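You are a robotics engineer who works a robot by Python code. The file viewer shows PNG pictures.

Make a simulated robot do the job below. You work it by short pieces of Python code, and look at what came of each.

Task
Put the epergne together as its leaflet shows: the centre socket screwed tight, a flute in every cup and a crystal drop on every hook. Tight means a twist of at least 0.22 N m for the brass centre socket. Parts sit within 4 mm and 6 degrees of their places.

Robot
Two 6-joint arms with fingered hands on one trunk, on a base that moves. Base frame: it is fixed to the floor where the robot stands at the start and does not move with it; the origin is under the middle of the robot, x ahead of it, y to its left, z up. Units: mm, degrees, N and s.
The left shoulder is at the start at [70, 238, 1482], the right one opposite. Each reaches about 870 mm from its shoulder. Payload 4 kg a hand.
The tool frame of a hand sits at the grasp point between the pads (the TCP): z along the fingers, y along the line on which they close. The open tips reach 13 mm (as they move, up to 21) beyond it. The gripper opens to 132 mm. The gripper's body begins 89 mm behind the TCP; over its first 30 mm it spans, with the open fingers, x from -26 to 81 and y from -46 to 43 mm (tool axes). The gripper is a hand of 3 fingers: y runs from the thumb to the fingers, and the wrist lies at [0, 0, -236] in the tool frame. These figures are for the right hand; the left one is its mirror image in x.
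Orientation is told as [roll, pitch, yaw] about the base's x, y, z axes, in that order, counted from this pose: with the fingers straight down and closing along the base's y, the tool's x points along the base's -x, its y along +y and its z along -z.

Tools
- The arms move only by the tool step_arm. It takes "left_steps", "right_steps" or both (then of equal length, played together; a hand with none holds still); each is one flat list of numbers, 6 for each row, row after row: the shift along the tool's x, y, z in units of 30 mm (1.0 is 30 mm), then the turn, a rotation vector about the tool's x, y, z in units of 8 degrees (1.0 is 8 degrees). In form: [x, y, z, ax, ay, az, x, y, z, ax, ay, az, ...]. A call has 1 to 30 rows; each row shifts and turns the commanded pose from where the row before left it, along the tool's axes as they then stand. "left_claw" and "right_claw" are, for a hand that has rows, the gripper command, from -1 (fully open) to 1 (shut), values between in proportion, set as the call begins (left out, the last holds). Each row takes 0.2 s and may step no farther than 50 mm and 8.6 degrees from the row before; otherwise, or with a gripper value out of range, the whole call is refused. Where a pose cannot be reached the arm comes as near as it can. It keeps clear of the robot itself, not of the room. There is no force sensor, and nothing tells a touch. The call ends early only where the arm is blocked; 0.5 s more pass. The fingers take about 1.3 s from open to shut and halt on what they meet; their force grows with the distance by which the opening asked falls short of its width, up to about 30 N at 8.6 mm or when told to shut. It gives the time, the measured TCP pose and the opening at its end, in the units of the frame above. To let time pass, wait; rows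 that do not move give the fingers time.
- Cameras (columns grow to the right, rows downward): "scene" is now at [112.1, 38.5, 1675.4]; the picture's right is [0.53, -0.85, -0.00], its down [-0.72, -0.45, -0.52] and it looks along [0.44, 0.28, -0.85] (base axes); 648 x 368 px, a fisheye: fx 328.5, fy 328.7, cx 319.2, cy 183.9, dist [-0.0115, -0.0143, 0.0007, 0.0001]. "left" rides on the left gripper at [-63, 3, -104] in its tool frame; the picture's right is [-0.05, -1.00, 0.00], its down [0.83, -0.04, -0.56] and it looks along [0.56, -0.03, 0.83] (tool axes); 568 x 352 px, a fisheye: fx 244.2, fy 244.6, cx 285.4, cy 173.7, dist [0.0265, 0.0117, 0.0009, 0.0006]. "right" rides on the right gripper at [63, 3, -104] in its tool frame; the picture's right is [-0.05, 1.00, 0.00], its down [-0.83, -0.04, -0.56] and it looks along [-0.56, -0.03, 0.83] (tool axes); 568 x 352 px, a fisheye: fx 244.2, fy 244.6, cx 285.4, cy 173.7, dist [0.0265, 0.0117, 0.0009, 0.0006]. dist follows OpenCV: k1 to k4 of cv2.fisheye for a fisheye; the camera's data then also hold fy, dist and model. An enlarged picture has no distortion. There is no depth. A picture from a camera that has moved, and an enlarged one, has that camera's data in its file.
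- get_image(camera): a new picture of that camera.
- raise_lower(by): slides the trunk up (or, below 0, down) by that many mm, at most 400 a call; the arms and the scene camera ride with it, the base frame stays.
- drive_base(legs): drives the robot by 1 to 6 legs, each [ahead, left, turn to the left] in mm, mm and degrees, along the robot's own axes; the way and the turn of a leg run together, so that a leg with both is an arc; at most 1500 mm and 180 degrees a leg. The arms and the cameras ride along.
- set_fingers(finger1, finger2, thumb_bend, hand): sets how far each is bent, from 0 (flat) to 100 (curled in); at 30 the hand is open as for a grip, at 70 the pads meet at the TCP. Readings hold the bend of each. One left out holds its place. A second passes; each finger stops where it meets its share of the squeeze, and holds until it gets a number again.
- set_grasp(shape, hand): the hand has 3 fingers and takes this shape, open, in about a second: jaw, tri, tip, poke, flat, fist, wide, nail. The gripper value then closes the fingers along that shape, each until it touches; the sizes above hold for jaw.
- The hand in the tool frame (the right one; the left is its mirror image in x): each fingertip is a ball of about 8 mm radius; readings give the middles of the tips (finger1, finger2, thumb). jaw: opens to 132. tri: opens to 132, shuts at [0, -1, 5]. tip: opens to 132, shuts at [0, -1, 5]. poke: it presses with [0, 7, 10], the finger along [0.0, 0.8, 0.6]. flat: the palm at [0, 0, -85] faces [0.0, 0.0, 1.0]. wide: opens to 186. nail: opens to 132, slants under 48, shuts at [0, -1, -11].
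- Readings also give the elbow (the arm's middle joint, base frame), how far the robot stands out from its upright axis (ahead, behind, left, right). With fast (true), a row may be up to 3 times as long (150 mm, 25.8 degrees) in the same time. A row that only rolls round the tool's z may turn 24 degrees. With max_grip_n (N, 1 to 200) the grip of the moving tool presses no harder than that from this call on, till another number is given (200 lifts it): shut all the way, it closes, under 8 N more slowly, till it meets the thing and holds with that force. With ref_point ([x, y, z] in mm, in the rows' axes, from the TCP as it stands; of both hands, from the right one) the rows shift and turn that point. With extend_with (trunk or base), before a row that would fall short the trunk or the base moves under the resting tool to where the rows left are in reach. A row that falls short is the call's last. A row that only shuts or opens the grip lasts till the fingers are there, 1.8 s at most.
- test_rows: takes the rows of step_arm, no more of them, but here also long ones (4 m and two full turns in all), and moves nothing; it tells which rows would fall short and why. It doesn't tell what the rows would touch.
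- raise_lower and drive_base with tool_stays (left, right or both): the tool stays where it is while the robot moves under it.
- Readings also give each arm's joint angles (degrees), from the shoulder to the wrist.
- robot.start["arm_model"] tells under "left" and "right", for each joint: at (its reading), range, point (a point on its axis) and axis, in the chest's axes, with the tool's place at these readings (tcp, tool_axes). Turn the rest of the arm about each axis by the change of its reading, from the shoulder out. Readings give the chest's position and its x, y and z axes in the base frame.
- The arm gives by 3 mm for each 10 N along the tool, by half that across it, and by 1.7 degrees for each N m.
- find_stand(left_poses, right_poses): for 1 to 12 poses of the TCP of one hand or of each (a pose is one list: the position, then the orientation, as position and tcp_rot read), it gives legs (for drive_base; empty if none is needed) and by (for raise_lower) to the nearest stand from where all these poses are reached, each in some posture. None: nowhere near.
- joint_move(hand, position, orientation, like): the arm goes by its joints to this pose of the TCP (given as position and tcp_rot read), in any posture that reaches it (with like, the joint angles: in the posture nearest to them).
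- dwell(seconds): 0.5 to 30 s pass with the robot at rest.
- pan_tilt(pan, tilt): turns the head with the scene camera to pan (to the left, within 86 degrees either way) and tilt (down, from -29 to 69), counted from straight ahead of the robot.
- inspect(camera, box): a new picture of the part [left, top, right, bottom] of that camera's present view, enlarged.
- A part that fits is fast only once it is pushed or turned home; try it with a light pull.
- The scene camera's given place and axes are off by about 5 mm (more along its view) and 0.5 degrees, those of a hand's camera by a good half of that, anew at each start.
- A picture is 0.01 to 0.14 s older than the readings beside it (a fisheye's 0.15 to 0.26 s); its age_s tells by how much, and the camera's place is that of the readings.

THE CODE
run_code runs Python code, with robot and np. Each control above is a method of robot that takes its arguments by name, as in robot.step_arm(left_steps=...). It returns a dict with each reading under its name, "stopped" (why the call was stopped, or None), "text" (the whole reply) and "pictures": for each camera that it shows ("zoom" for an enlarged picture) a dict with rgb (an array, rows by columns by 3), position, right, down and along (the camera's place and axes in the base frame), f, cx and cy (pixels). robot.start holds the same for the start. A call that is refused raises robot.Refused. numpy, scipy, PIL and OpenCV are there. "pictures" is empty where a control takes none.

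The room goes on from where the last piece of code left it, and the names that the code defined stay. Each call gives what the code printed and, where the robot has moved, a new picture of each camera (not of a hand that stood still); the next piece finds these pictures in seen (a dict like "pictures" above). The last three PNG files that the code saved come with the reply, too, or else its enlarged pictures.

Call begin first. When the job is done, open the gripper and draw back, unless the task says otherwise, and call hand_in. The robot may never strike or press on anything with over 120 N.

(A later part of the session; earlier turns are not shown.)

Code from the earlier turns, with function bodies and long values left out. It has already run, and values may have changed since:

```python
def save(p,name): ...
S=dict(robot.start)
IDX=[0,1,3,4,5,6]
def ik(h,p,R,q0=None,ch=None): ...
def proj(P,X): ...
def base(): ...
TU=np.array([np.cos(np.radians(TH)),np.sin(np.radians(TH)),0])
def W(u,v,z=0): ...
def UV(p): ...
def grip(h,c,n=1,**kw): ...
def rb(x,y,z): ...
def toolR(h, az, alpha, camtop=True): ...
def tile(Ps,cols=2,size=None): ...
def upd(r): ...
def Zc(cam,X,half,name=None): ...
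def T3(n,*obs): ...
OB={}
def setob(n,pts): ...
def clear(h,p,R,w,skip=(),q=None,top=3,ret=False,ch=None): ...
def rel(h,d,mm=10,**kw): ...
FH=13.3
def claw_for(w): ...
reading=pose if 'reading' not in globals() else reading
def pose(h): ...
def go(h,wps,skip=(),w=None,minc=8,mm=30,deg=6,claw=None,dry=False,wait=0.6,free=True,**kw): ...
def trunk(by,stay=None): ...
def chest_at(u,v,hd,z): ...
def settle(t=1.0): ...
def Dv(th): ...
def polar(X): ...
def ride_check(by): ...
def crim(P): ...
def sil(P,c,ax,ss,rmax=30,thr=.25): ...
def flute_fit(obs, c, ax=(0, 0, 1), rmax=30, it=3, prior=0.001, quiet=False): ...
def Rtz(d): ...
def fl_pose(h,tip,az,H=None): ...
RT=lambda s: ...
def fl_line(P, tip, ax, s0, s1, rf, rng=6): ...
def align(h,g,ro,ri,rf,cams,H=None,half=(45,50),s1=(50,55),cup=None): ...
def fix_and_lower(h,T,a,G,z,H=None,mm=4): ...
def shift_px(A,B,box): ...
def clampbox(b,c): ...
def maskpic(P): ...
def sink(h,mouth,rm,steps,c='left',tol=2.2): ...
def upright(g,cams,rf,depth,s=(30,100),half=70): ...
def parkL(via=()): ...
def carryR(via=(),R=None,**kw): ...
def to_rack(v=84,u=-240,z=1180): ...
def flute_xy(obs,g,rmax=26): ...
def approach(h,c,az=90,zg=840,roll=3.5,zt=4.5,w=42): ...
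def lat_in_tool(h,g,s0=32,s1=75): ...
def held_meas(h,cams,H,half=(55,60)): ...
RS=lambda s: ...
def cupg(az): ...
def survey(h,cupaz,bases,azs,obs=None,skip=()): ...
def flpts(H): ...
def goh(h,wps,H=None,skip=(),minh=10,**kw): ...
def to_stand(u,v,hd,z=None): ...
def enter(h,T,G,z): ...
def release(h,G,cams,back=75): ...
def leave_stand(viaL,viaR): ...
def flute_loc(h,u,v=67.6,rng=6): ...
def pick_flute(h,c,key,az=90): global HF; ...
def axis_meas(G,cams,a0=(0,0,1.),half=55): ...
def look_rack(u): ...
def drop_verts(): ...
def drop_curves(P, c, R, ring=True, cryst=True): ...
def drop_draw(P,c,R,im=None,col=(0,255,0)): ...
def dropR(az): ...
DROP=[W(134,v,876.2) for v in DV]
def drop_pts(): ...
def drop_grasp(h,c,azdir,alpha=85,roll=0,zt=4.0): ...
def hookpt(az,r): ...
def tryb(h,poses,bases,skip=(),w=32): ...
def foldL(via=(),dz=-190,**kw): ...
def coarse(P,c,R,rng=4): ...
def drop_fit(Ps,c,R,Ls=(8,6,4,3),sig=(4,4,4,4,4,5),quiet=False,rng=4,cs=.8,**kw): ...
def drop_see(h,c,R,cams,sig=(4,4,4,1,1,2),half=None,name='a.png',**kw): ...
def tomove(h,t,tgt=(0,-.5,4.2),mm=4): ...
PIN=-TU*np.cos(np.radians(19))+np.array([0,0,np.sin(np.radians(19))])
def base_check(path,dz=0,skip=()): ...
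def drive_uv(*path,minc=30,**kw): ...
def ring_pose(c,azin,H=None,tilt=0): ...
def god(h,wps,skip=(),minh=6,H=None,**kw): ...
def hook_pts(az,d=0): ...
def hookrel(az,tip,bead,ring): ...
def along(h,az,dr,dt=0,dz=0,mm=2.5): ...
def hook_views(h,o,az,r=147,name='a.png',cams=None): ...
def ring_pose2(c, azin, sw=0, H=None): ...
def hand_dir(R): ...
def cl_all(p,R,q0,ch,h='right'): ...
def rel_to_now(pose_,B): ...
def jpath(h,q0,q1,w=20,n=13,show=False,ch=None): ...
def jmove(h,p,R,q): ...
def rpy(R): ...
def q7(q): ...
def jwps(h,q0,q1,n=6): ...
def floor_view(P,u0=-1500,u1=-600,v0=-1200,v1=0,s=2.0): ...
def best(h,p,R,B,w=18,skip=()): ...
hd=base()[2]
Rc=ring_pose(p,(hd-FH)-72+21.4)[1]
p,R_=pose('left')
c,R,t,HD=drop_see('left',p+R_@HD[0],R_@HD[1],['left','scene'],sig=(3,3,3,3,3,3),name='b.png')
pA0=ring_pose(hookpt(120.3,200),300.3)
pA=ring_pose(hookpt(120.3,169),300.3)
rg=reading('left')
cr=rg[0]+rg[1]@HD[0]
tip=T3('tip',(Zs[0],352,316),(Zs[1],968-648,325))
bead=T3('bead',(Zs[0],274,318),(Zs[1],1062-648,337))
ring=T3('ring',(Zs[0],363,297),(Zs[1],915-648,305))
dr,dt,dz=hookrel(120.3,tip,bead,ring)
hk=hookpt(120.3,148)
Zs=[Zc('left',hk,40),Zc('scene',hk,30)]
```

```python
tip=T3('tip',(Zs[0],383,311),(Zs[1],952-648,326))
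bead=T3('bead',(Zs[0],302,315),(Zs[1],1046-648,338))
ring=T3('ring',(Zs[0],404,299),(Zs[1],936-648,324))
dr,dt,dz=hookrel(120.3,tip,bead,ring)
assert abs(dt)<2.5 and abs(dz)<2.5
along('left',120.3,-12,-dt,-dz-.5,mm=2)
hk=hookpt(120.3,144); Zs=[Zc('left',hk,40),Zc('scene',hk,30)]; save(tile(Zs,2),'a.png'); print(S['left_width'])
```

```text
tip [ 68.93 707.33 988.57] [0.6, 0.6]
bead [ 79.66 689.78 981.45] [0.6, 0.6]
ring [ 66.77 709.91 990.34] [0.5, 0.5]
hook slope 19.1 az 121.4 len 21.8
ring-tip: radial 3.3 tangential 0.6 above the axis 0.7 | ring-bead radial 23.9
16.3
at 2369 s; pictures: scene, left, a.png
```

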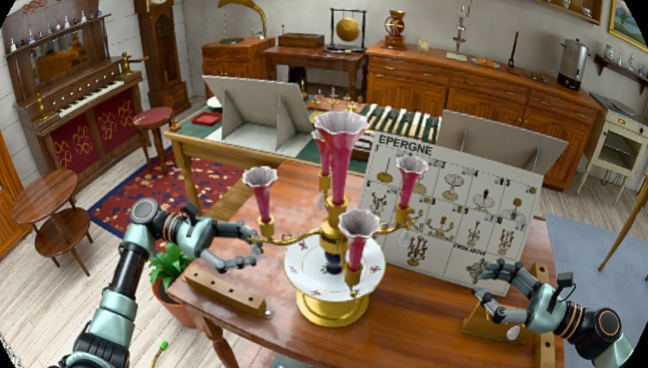

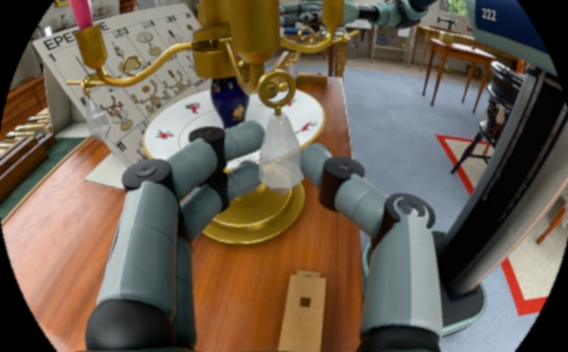

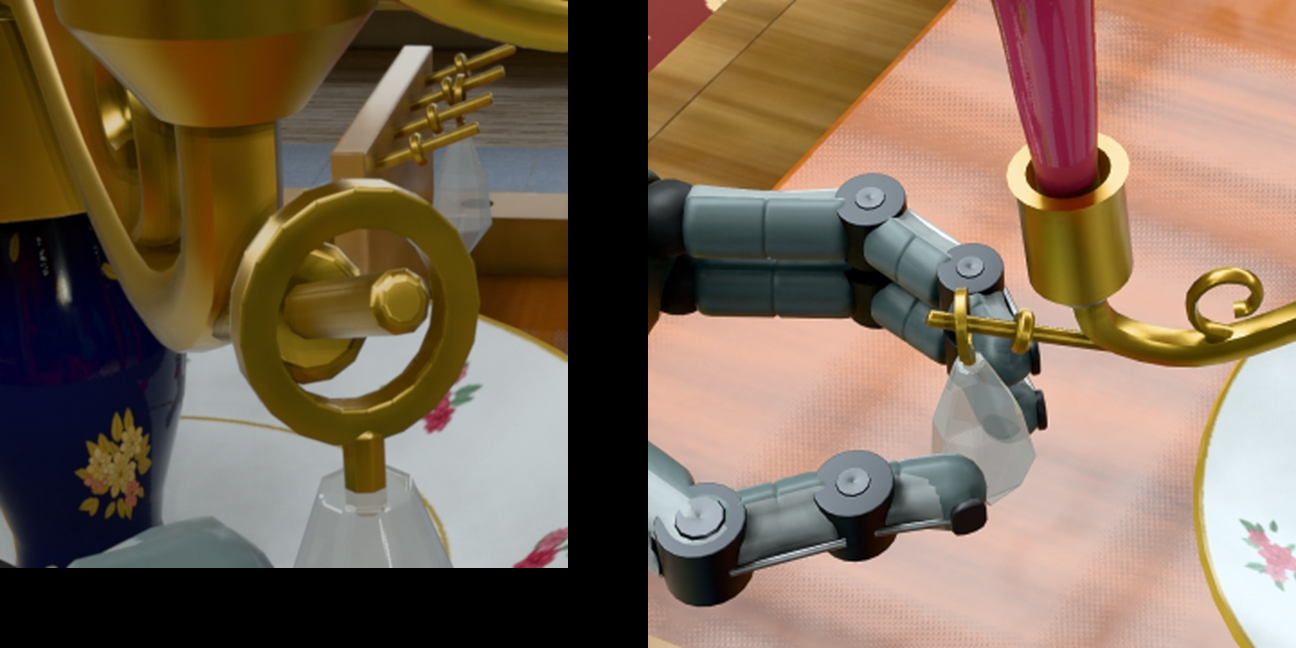

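```python
tip=T3('tip',(Zs[0],402,300),(Zs[1],929-648,319))
bead=T3('bead',(Zs[0],302,310),(Zs[1],1023-648,331))
ring=T3('ring',(Zs[0],355,311),(Zs[1],963-648,325))
dr,dt,dz=hookrel(120.3,tip,bead,ring); rb_=(ring-bead)@Dv(120.3)
assert abs(dt)<2.5 and abs(dz)<2.5
along('left',120.3,-(rb_-5.3),-dt,-2.6-dz,mm=2)
hk=hookpt(120.3,141); Zs=[Zc('left',hk,40),Zc('scene',hk,30)]; save(tile(Zs,2),'a.png'); print(S['left_width'])
```

```text
tip [ 69.07 707.03 988.95] [0.4, 0.4]
bead [ 79.78 689.53 981.75] [0.4, 0.4]
ring [ 73.2 700.9 985.8] [0.2, 0.2]
hook slope 19.3 az 121.5 len 21.7
ring-tip: radial -7.4 tangential -0.5 above the axis -0.7 | ring-bead radial 13.1
16.3
at 2370 s; pictures: scene, left, a.png
```

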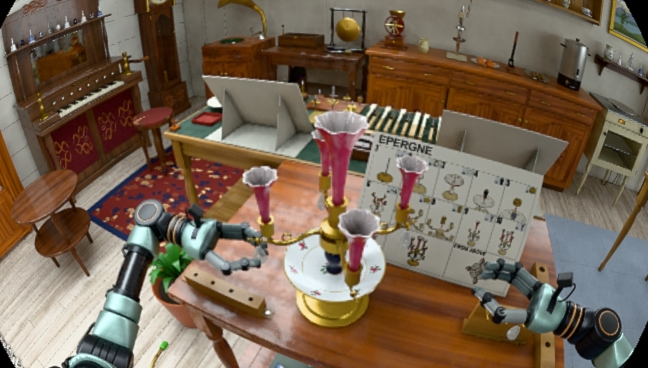

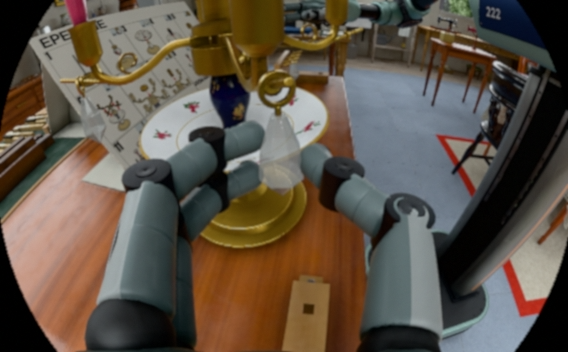

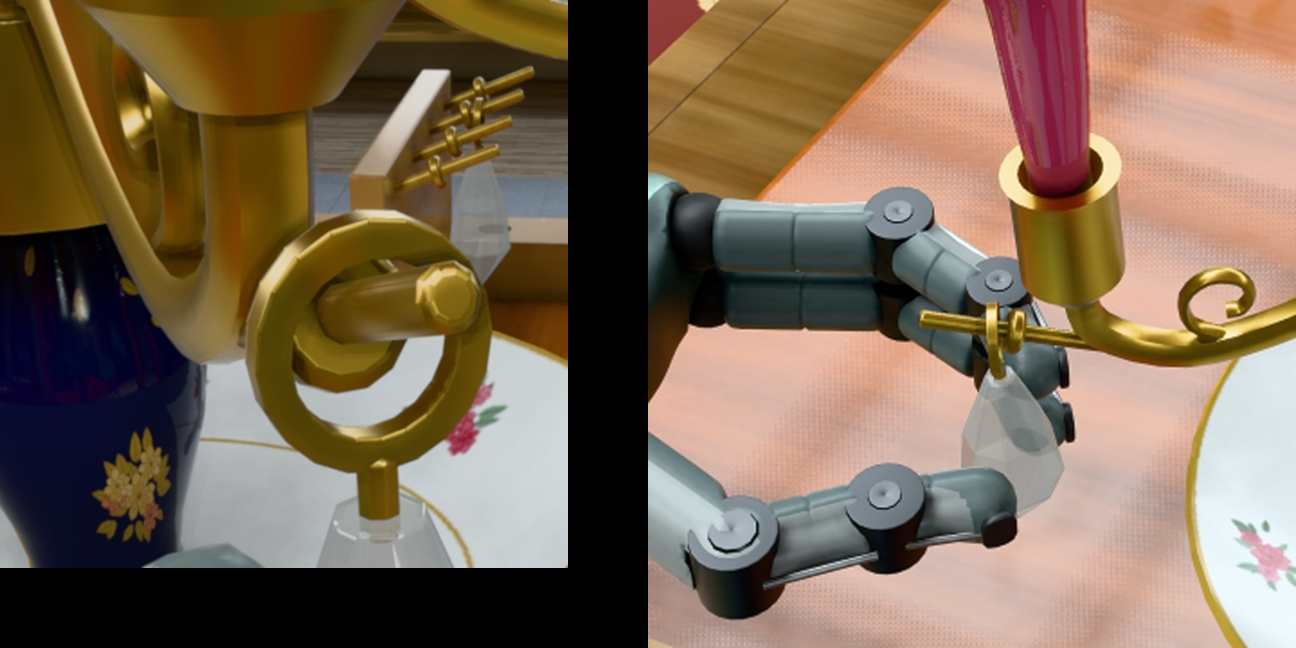

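```python
tip=T3('tip',(Zs[0],449,297),(Zs[1],921-648,319))
bead=T3('bead',(Zs[0],343,320),(Zs[1],1015-648,331))
ring=T3('ring',(Zs[0],369,340),(Zs[1],994-648,338))
dr,dt,dz=hookrel(120.3,tip,bead,ring); rb_=(ring-bead)@Dv(120.3)
assert abs(dt)<2 and -4<dz<0 and rb_<8
along('left',120.3,-(rb_-4.8),-dt,-3.0-dz,mm=1)
grip('left',claw_for(24),n=4); grip('left',claw_for(34),n=4); settle(1.5)
p,R_=pose('left'); rel('left',-R_[:,2]*30,mm=5); settle(1)
c,R,t,_=drop_see('left',hookpt(120.3,138)-[0,0,5],dropR(300.3),['left','scene'],sig=(3,3,3,3,3,5))
setob('d120',drop_pts()@R.T+c)
```

```text
tip [ 68.19 706.77 989.27] [0.8, 0.8]
bead [ 78.62 689.29 981.86] [1.2, 1.2]
ring [ 75.71 692.97 981.54] [0.8, 0.8]
hook slope 20.0 az 120.8 len 21.7
ring-tip: radial -15.7 tangential 0.5 above the axis -2.5 | ring-bead radial 4.7
left width 23.0 bend [63.0, 62.0, 63.0] tips [[-11.6, 19.9, 5.4], [11.8, 20.4, 6.4], [-0.1, -20.7, 4.5]]
left width 33.5 bend [60.0, 60.0, 60.0] tips [[-12.6, 25.0, 4.8], [11.7, 24.5, 4.6], [0.0, -26.4, 4.4]]
ring [ 78.  692.6 979.5] az -59.3 tilt u,v [0.7 1.3] inl 300 / 324 cam shifts [0.8 0.8]
grip point in tool [ 1.6 -0.9 38.6]
at 2378 s; pictures: scene, left, a.png
```

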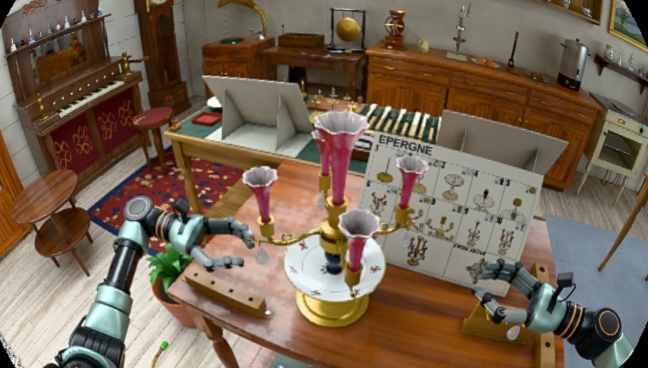

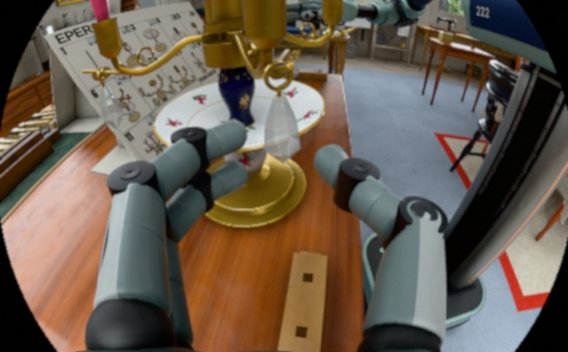

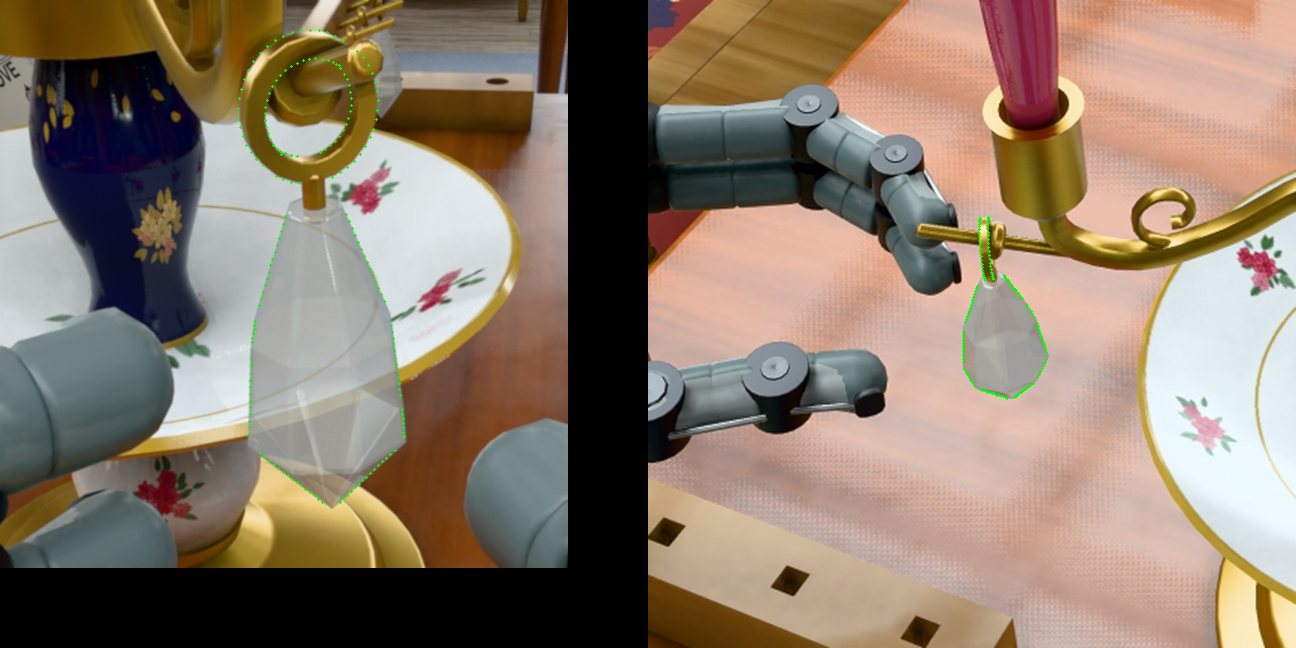

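```python
p,R_=pose('left')
go('left',[(p-R_[:,2]*40-TU*10,None),(W(-60,760,970),toolR('left',FH-62,88)),(rb(385,150,S['chest position'][2]-190),toolR('left',base()[2]-72,90))],w=34,dry=True)
g1=drop_grasp('right',DROP[1],22.5,83,roll=-3); pre1=(g1[0]-g1[1][:,2]*45,g1[1])
for B in [(-480,320,0,1080),(-480,320,0,1160),(-450,330,-5,1160),(-480,350,0,1160),(-450,320,-10,1160),(-480,330,-5,1120)]:
    ch=chest_at(*B); out=[]
    for ps in (g1,pre1):
        q,e=ik('right',*ps,[0,10,0,105,70,-35,25],ch); out.append((q[IDX].round(0),round(e,1),clear('right',*ps,27,('drop1',),q,ch=ch,ret=True,top=2)))
    print(B,out)
```

```text
sim left: n=11 ikerr 30.0 dq 21 qend [-25.  63. 127. 150. -40.  -8.] j1min 32.0 [(39.7, 'mnt1', 'ftip'), (40.0, 'd120', 'ftip'), (67.2, 'fl120', 'ftip')]
(-480, 320, 0, 1080) [(array([ -0.,  -1., 116.,  37., -39.,  53.]), np.float64(0.0), [(1.1, 'droprack', 'ftip'), (22.6, 'fluterack', 'fbase')]), (array([ -7.,   4., 124.,  38., -38.,  58.]), np.float64(0.0), [(21.0, 'fluterack', 'fbase'), (25.1, 'droprack', 'ftip')])]
(-480, 320, 0, 1160) [(array([ -4.,  -1., 104.,  52., -29.,  35.]), np.float64(0.0), [(1.1, 'droprack', 'ftip'), (22.6, 'fluterack', 'fbase')]), (array([-11.,   3., 112.,  54., -28.,  38.]), np.float64(0.0), [(21.0, 'fluterack', 'fbase'), (25.1, 'droprack', 'ftip')])]
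(-450, 330, -5, 1160) [(array([ -5.,  -6., 106.,  55., -34.,  27.]), np.float64(0.0), [(1.1, 'droprack', 'ftip'), (22.6, 'fluterack', 'fbase')]), (array([-12.,  -1., 113.,  57., -33.,  30.]), np.float64(0.0), [(21.0, 'fluterack', 'fbase'), (25.1, 'droprack', 'ftip')])]
(-480, 350, 0, 1160) [(array([ -4.,   5., 104.,  57., -27.,  36.]), np.float64(0.0), [(1.1, 'droprack', 'ftip'), (22.6, 'fluterack', 'fbase')]), (array([-11.,  11., 112.,  58., -25.,  40.]), np.float64(0.0), [(21.0, 'fluterack', 'fbase'), (25.1, 'droprack', 'ftip')])]
(-450, 320, -10, 1160) [(array([ -3., -14., 102.,  53., -39.,  20.]), np.float64(0.0), [(1.1, 'droprack', 'ftip'), (22.6, 'fluterack', 'fbase')]), (array([ -9., -11., 110.,  55., -40.,  22.]), np.float64(0.0), [(21.0, 'fluterack', 'fbase'), (25.1, 'droprack', 'ftip')])]
(-480, 330, -5, 1120) [(array([  1.,  -6., 106.,  46., -38.,  37.]), np.float64(0.0), [(1.1, 'droprack', 'ftip'), (22.6, 'fluterack', 'fbase')]), (array([ -6.,  -2., 115.,  48., -38.,  40.]), np.float64(0.0), [(21.0, 'fluterack', 'fbase'), (25.1, 'droprack', 'ftip')])]
at 2378 s; pictures: none, as the robot has not moved
```

```python
p,R_=pose('left')
go('left',[(p-R_[:,2]*40-TU*12,None)],w=34,mm=10)
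drive_uv((-470,385,10))
q0=np.array(S['left_joint angles'],float); pf=(rb(420,170,S['chest position'][2]-190),toolR('left',base()[2]-68,90)); qf,e=ik('left',*pf,q7([-20,58,125,138,-40,0])); print(qf.round(0),e,jpath('left',q0,qf,w=34))
go('left',jwps('left',q0,qf,6),w=34)
base_check([(-480,345,0)])
```

```text
sim left: n=5 ikerr 0.0 dq 2 qend [  28.   36.   69.  119. -106.    4.] j1min 32.0 [(29.9, 'd120', 'ftip'), (35.3, 'mnt1', 'ftip'), (58.6, 'fl120', 'ftip')]
left at [ 53.47 769.54 951.4 ] err [-0.3 -0.8  0.9] 0.1 w 33.5
{'left': (46.2, 'mnt1', 'ftip'), 'right': (77.9, 'droprack', 'bracket')}
base [-471.49  381.91] 10.1 t 2383.0
[-20.  59.   0. 123. 146. -40.  -3.] 4.222068731046214e-12 (70.2, 'mnt1', 'ftip')
sim left: n=9 ikerr 0.0 dq 11 qend [-20.  59. 123. 146. -40.  -3.] j1min 37.0 [(70.1, 'mnt1', 'ftip'), (70.2, 'd120', 'ftip'), (99.6, 'fl120', 'ftip')]
left at [-86.25 624.49 970.4 ] err [1.2 1.9 0.1] 0.2 w 33.5
{'left': (42.8, 'mnt2', 'ftip'), 'right': (97.0, 'droprack', 'fbase')}
at 2386 s; pictures: scene, right, left
```

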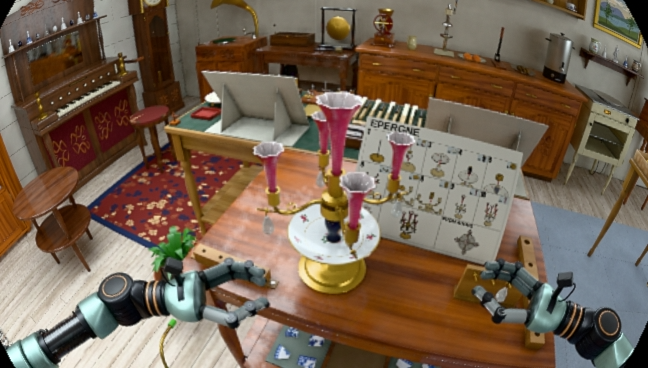

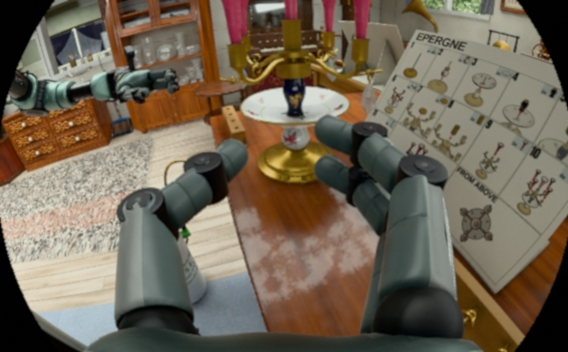

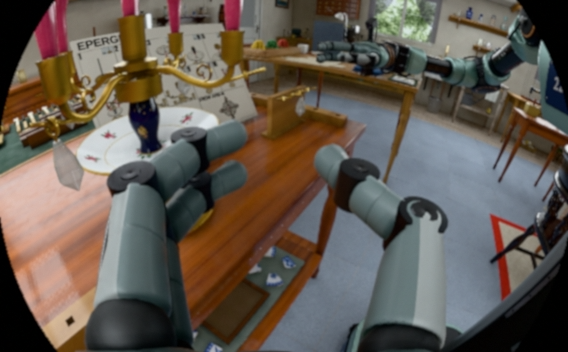

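```python
foldL(w=34)
drive_uv((-480,345,0))
upd(robot.pan_tilt(pan=-15,tilt=38))
dz=S['chest position'][2]-1090
q0=np.array(S['right_joint angles'],float); pt=(g1[0]-g1[1][:,2]*50+[0,0,dz+10],g1[1]); qt,e=ik('right',*pt,[-7,8,0,122,42,-36,55]); print(q0,qt.round(0),e,jpath('right',q0,qt,w=34,show=True,n=6))
```

```text
sim left: n=2 ikerr 0.0 dq 6 qend [-23.  55. 129. 136. -41.   3.] j1min 55.0 [(128.6, 'mnt2', 'ftip'), (133.0, 'dish', 'ftip'), (134.9, 'd120', 'fbase')]
left at [-120.24  576.32  969.8 ] err [-0.  -0.2 -0.2] 0.1 w 33.5
{'left': (67.5, 'mnt2', 'fbase'), 'right': (97.0, 'droprack', 'fbase')}
base [-482.72  347.88] 0.5 t 2389.6
0.0 [-11. 155. 992.] (np.float64(60.1), np.float64(88.3)) (132.0, 'droprack', 'fmid')
0.2 [ -2. 165. 966.] (np.float64(56.4), np.float64(86.1)) (110.8, 'droprack', 'fmid')
0.4 [ 16. 171. 945.] (np.float64(50.4), np.float64(84.3)) (87.3, 'droprack', 'ftip')
0.6 [ 38. 172. 931.] (np.float64(42.5), np.float64(83.1)) (63.0, 'droprack', 'ftip')
0.8 [ 63. 167. 924.] (np.float64(33.1), np.float64(82.8)) (39.9, 'droprack', 'ftip')
1.0 [ 85. 156. 924.] (np.float64(22.5), np.float64(83.0)) (25.4, 'droprack', 'ftip')
[-15.   62.4   0.  122.  143.9 -32.1   4.8] [ -9.  15.   0. 124.  40. -34.  65.] 5.565090226247139e-12 (25.4, 'droprack', 'ftip')
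at 2391 s; pictures: scene, right, left
```

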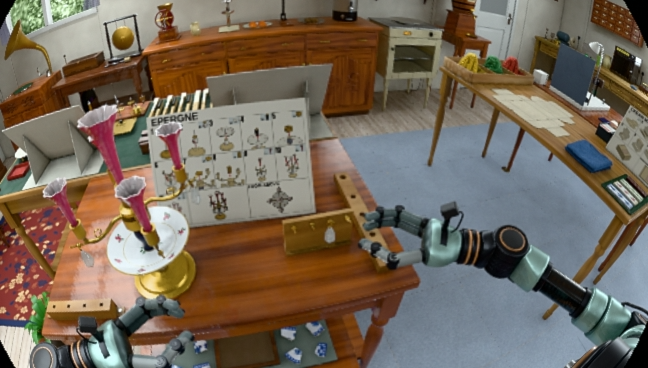

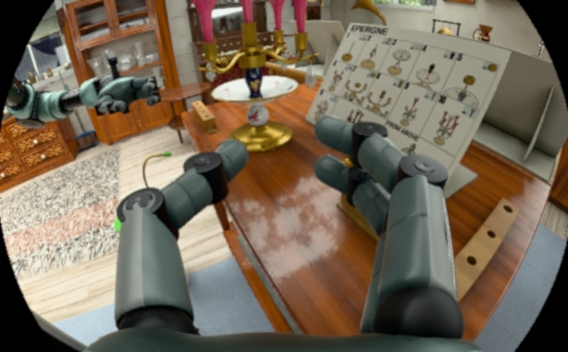

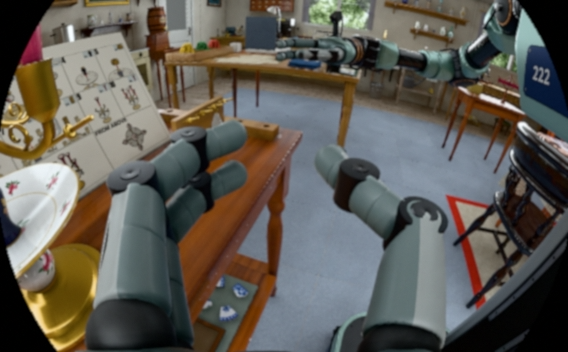

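```python
assert ride_check(-dz)>30
trunk(-dz)
q0=np.array(S['right_joint angles'],float); pt=(g1[0]-g1[1][:,2]*70+[0,0,35],g1[1]); qt,e=ik('right',*pt,qt); print(qt.round(0),e,jpath('right',q0,qt,w=34))
grip('right',claw_for(28),n=3)
go('right',jwps('right',q0,qt,8)[:-1]+[pt,(g1[0]-g1[1][:,2]*50+[0,0,5],g1[1]),(g1[0]-g1[1][:,2]*30,g1[1])],w=28,mm=15,deg=4)
go('left',[(W(-70,450,900),toolR('left',FH-56,90))],w=34,dry=True)
c,R,t,_=drop_see('right',DROP[1],dropR(0),['right','scene','left'],sig=(4,4,4,1,1,2))
```

```text
left (68.7, 'mnt2', 'fbase')
right (94.3, 'fluterack', 'fbase')
chest z 1088.1 L [-101.21  475.13  900.  ] R [ -9.   156.67 920.5 ]
[-11.  22.   0. 131.  36. -35.  77.] 4.7564596432636837e-11 (29.6, 'droprack', 'ftip')
right width 29.2 bend [62.0, 61.0, 61.0] tips [[11.7, 22.4, 6.3], [-12.2, 22.3, 5.3], [0.5, -22.5, 4.2]]
sim right: n=20 ikerr 0.0 dq 14 qend [ -6.  11. 120.  42. -34.  59.] j1min 11.0 [(17.1, 'drop1', 'ttip'), (20.1, 'droprack', 'ftip'), (20.4, 'fluterack', 'fbase')]
right at [103.74 164.14 842.5 ] err [0.5 0.9 0.8] 0.1 w 28.3
sim left: n=3 ikerr 0.0 dq 16 qend [-23.  34. 137.  97. -35.  30.] j1min 34.0 [(88.0, 'mnt2', 'fbase'), (96.5, 'dish', 'fbase'), (105.1, 'table', 'fbase')]
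ring [132.5 177.9 877.1] az -1.7 tilt u,v [-0.  -0.2] inl 490 / 534 cam shifts [0.9 1.1 0.8]
grip point in tool [ 0.5 -0.7 32.9]
at 2399 s; pictures: scene, right, left, a.png
```

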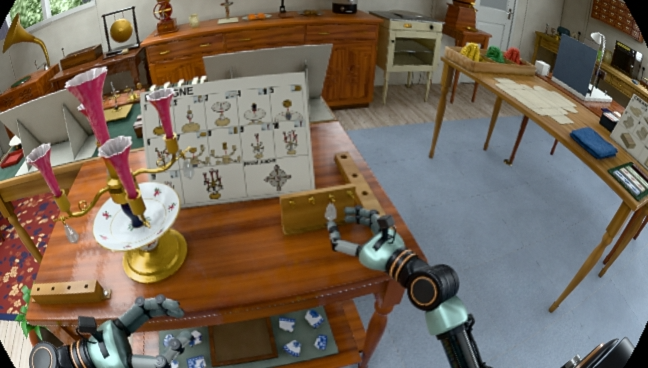

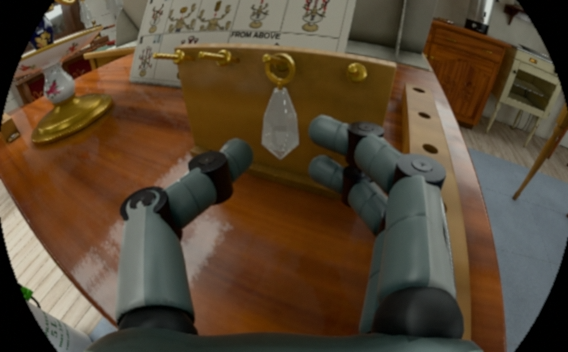

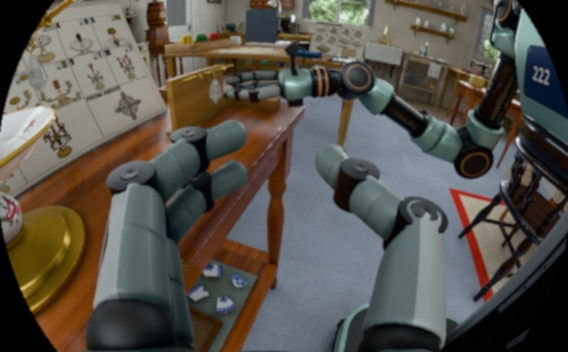

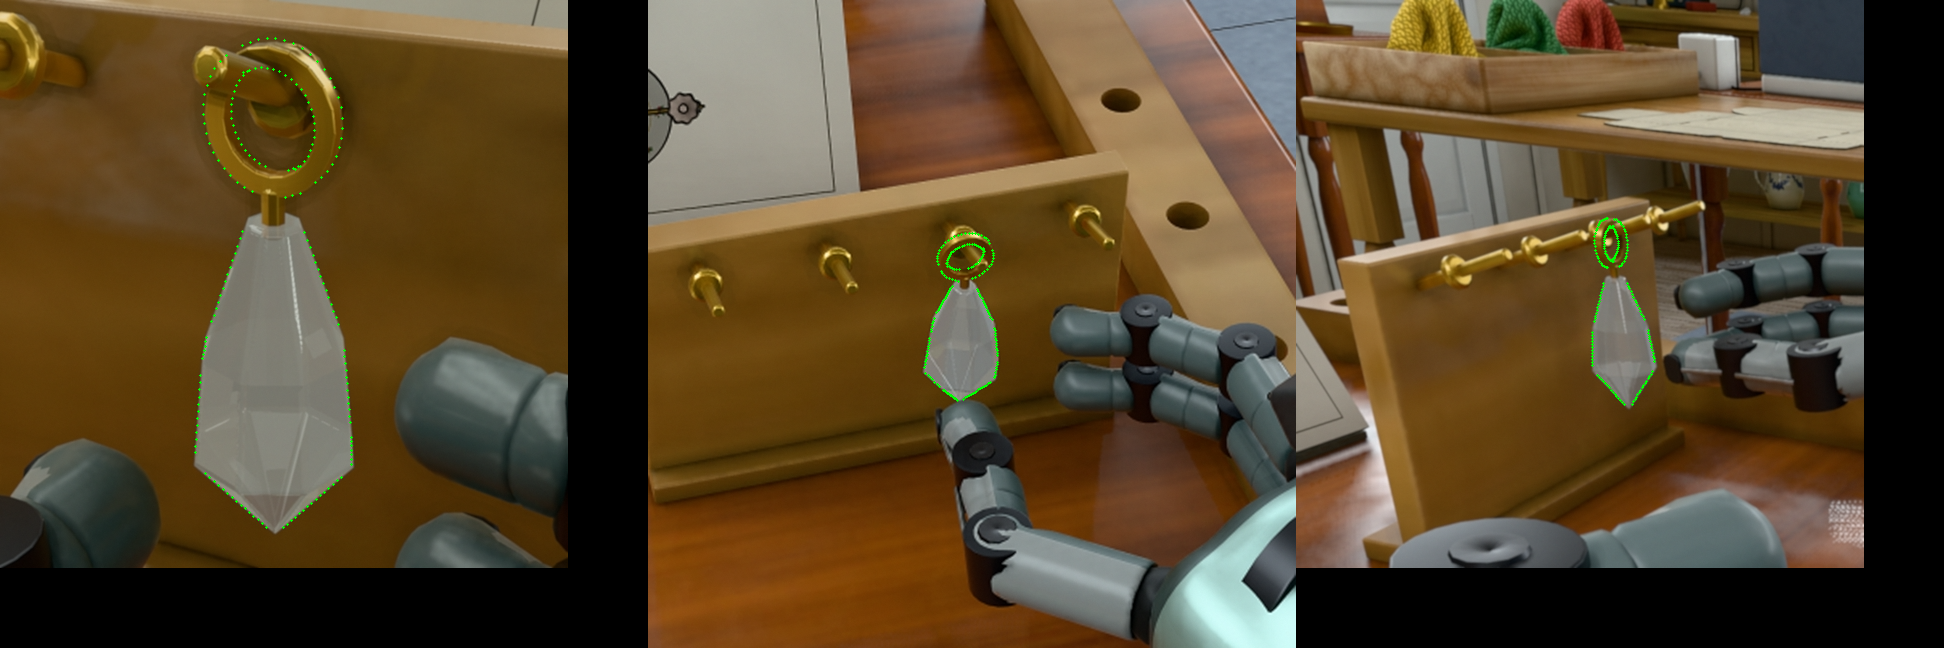

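```python
tomove('right',t,(.3,-.3,17))
c,R,t,_=drop_see('right',c,R,['right','scene','left'],sig=(3,3,3,1,1,2),name='b.png')
tomove('right',t,(.3,-.3,5.0),mm=3)
c,R,t,_=drop_see('right',c,R,['right','scene','left'],sig=(2,2,2,1,1,2))
```

```text
ring [133.1 177.5 877.1] az -1.9 tilt u,v [-0.1 -0.3] inl 464 / 533 cam shifts [0.8 0.8 1. ]
grip point in tool [-0.  -1.4 17.3]
ring [133.  177.3 877.6] az -2.1 tilt u,v [-0.2 -0.3] inl 457 / 519 cam shifts [0.5 0.8 0.9]
grip point in tool [0.3 0.8 4.9]
at 2403 s; pictures: scene, right, left, b.png, a.png
```

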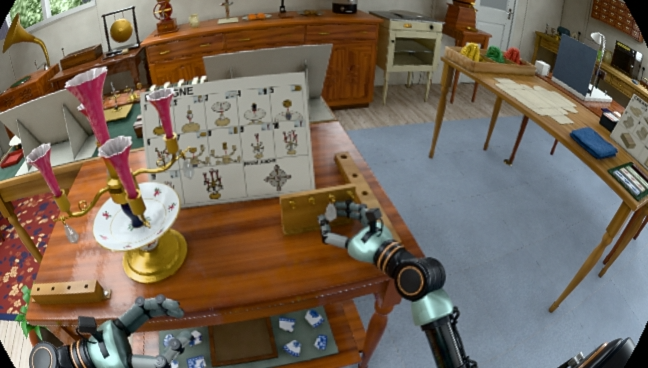

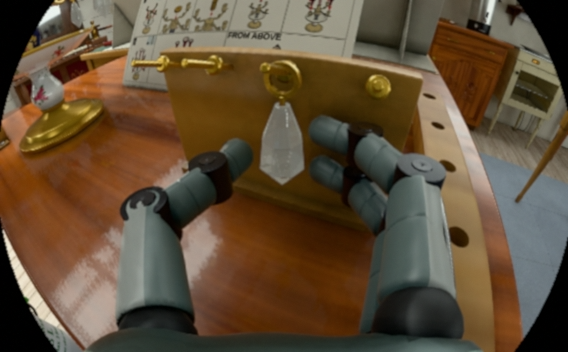

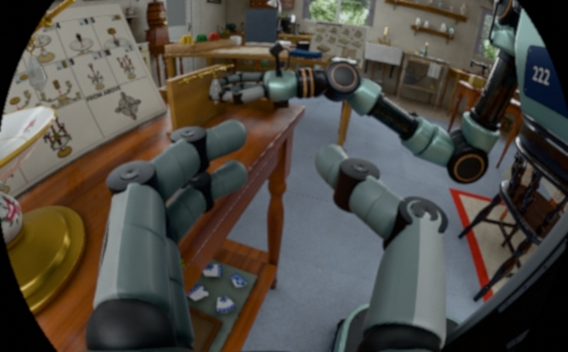

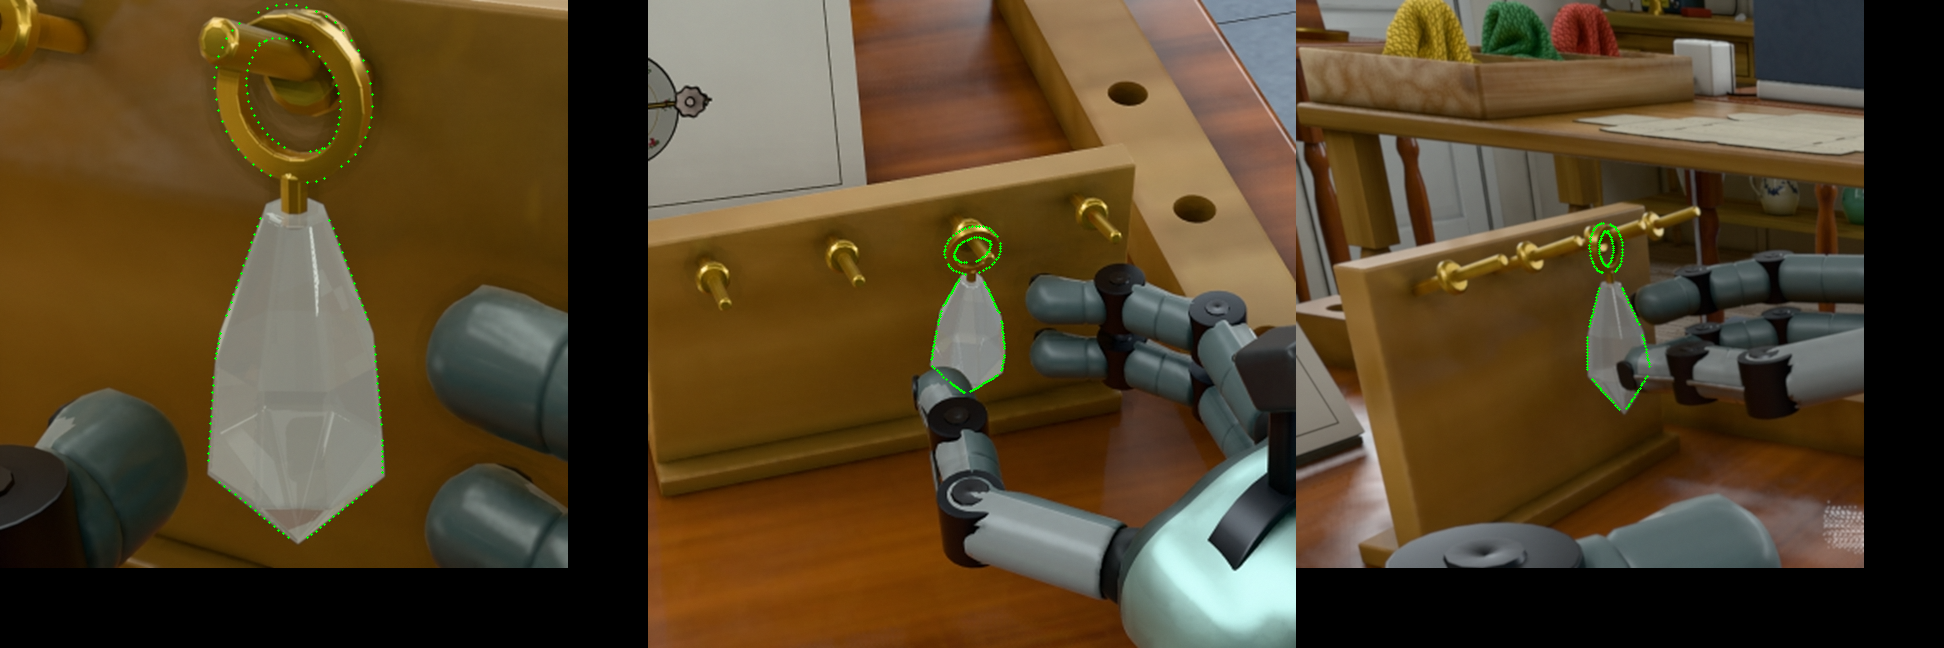

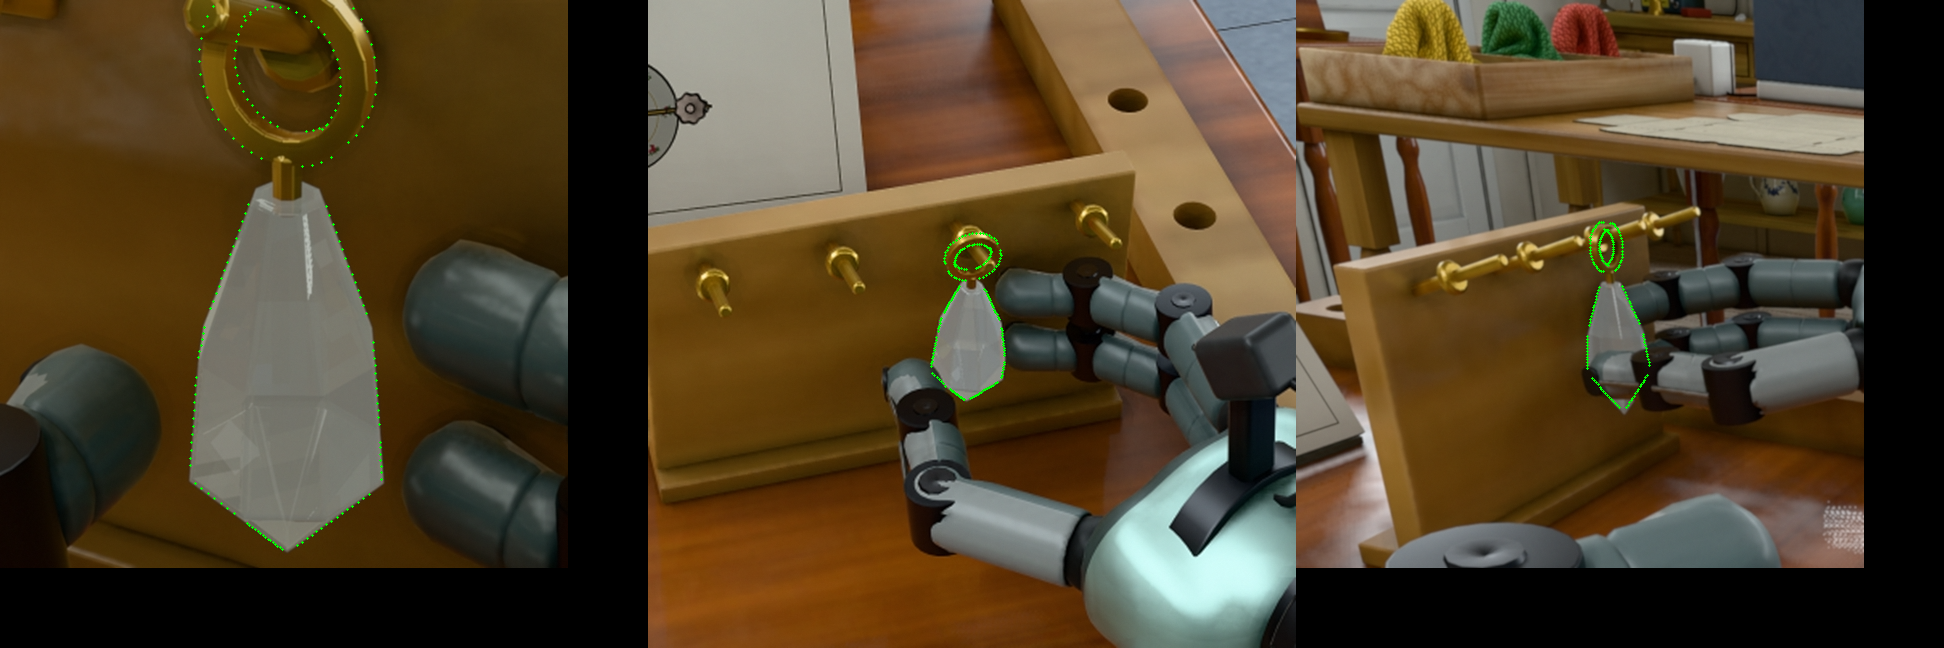

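```python
tomove('right',t,(.3,.2,4.6),mm=3)
grip('right',claw_for(12),n=8,max_grip_n=6)
rel('right',[0,0,3.5]+PIN*1.5,mm=2); settle(.6)
c,R,t,HD=drop_see('right',c+[0,0,3.5]+PIN*1.5,R,['right','scene','left'],sig=(4,4,4,5,5,5)); print(HD)
```

```text
right width 18.4 bend [65.0, 65.0, 65.0] tips [[12.4, 16.3, 5.3], [-12.4, 16.2, 5.5], [0.0, -16.5, 3.4]]
ring [133.2 176.8 881.6] az -1.0 tilt u,v [1.  1.2] inl 373 / 464 cam shifts [0.8 0.6 1.2]
grip point in tool [0.2 0.8 3.9]
[array([38.68,  2.24,  0.06]), array([[ 0.08,  0.07,  0.99],
       [ 0.4 , -0.91,  0.04],
       [ 0.91,  0.4 , -0.1 ]])]
at 2408 s; pictures: scene, right, a.png
```

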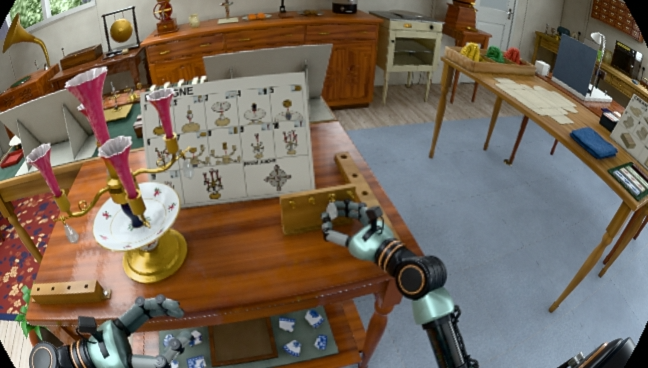

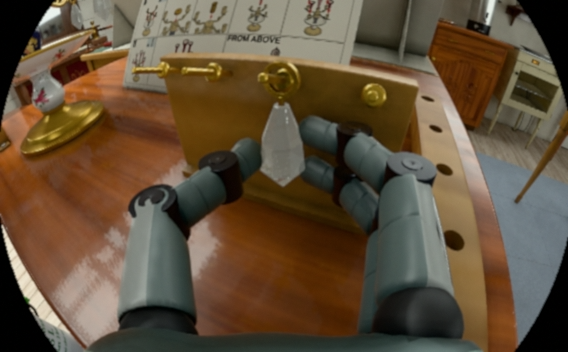

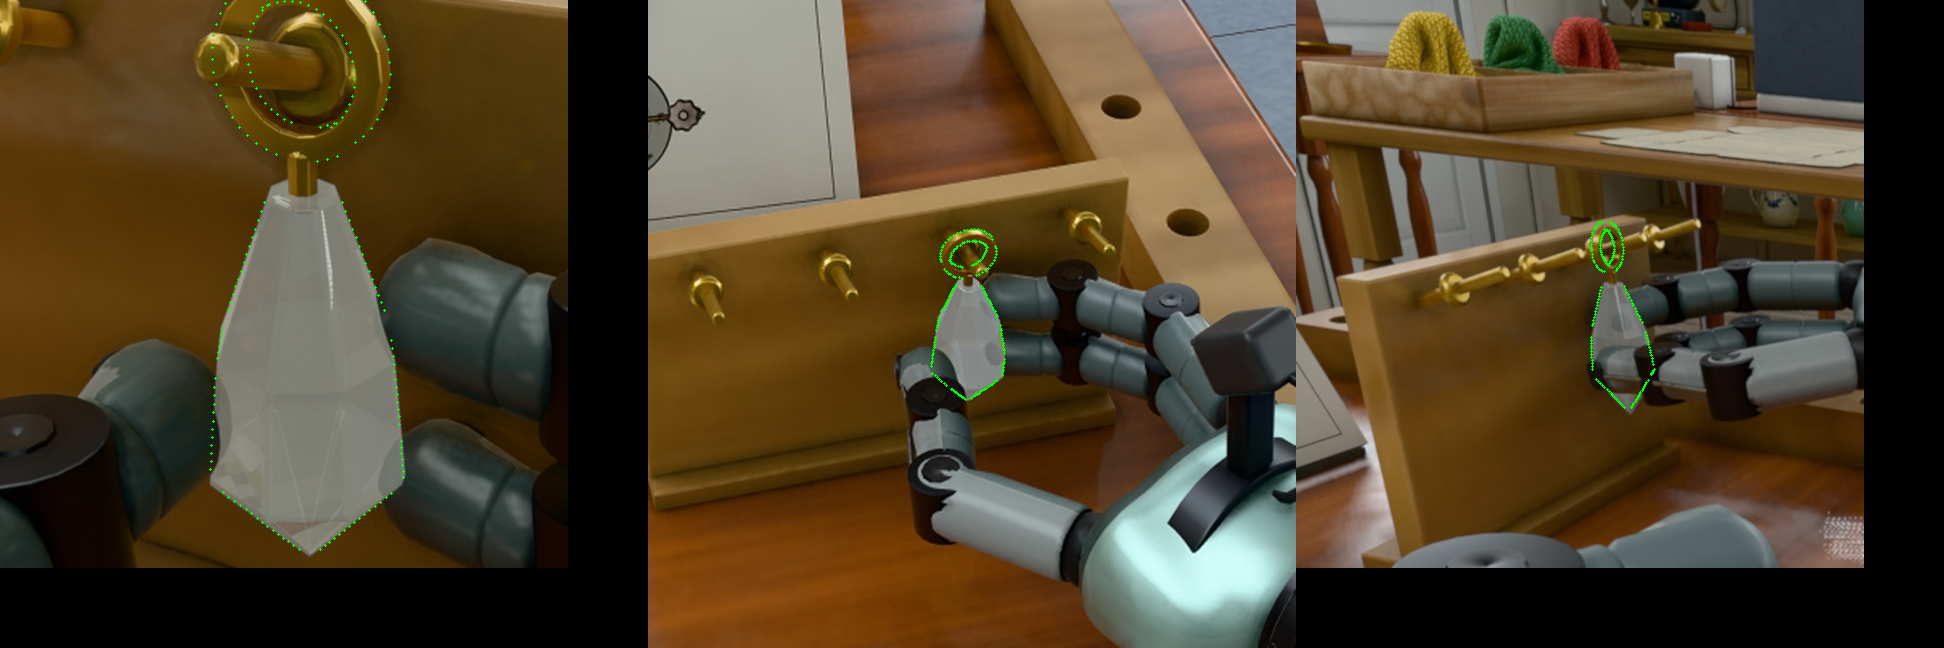

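```python
rel('right',PIN*34,mm=3); settle(.6)
del OB['drop1']
p,R_=pose('right'); c,R,t,HD=drop_see('right',p+R_@HD[0],R_@HD[1],['right','scene','left'],sig=(3,3,3,3,3,3)); print(HD,S['right_width'])
pA=ring_pose(hookpt(210.2,170),30.2); pB=ring_pose(hookpt(210.2,139.5)-[0,0,3],30.2); print(hand_dir(pA[1]))
for B in [(-547,366,25,1150),(-520,370,20,1150),(-520,400,15,1150),(-500,420,10,1150),(-510,400,20,1200),(-500,430,10,1200),(-520,440,12,1150)]:
    ch=chest_at(*B); out=[]
    for ps in (pA,pB):
        q,e=ik('right',*ps,[-8,5,0,129,43,-42,58],ch); out.append((q[IDX].round(0),round(e,1)))
    print(B,out)
```

```text
ring [100.4 175.9 892. ] az -0.7 tilt u,v [1.3 1.2] inl 443 / 513 cam shifts [1.1 1.  1.3]
grip point in tool [-0.1  0.8  4.4]
[array([38.39,  2.3 ,  0.67]), array([[ 0.07,  0.07,  0.99],
       [ 0.4 , -0.92,  0.04],
       [ 0.91,  0.39, -0.1 ]])] 18.4
(np.float64(53.5), np.float64(84.5))
(-547, 366, 25, 1150) [(array([ -7.,  -2., 130.,  39., -48.,  54.]), np.float64(0.0)), (array([ -2.,  -3., 123.,  41., -46.,  51.]), np.float64(0.0))]
(-520, 370, 20, 1150) [(array([ -9., -18., 131.,  39., -57.,  39.]), np.float64(0.0)), (array([ -4., -16., 124.,  40., -54.,  39.]), np.float64(0.0))]
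(-520, 400, 15, 1150) [(array([ -7., -17., 130.,  43., -61.,  38.]), np.float64(0.0)), (array([ -3., -16., 123.,  43., -58.,  36.]), np.float64(0.0))]
(-500, 420, 10, 1150) [(array([ -9., -23., 130.,  44., -67.,  31.]), np.float64(1.3)), (array([ -5., -23., 123.,  44., -64.,  30.]), np.float64(0.0))]
(-510, 400, 20, 1200) [(array([-16.,  -6., 128.,  51., -46.,  36.]), np.float64(0.0)), (array([-11.,  -7., 122.,  51., -45.,  34.]), np.float64(0.0))]
(-500, 430, 10, 1200) [(array([-13., -16., 125.,  52., -59.,  26.]), np.float64(0.0)), (array([ -8., -17., 118.,  52., -56.,  25.]), np.float64(0.0))]
(-520, 440, 12, 1150) [(array([ -6.,  -8., 130.,  49., -59.,  41.]), np.float64(0.0)), (array([ -3., -10., 123.,  49., -58.,  38.]), np.float64(0.0))]
at 2411 s; pictures: scene, right, a.png
```

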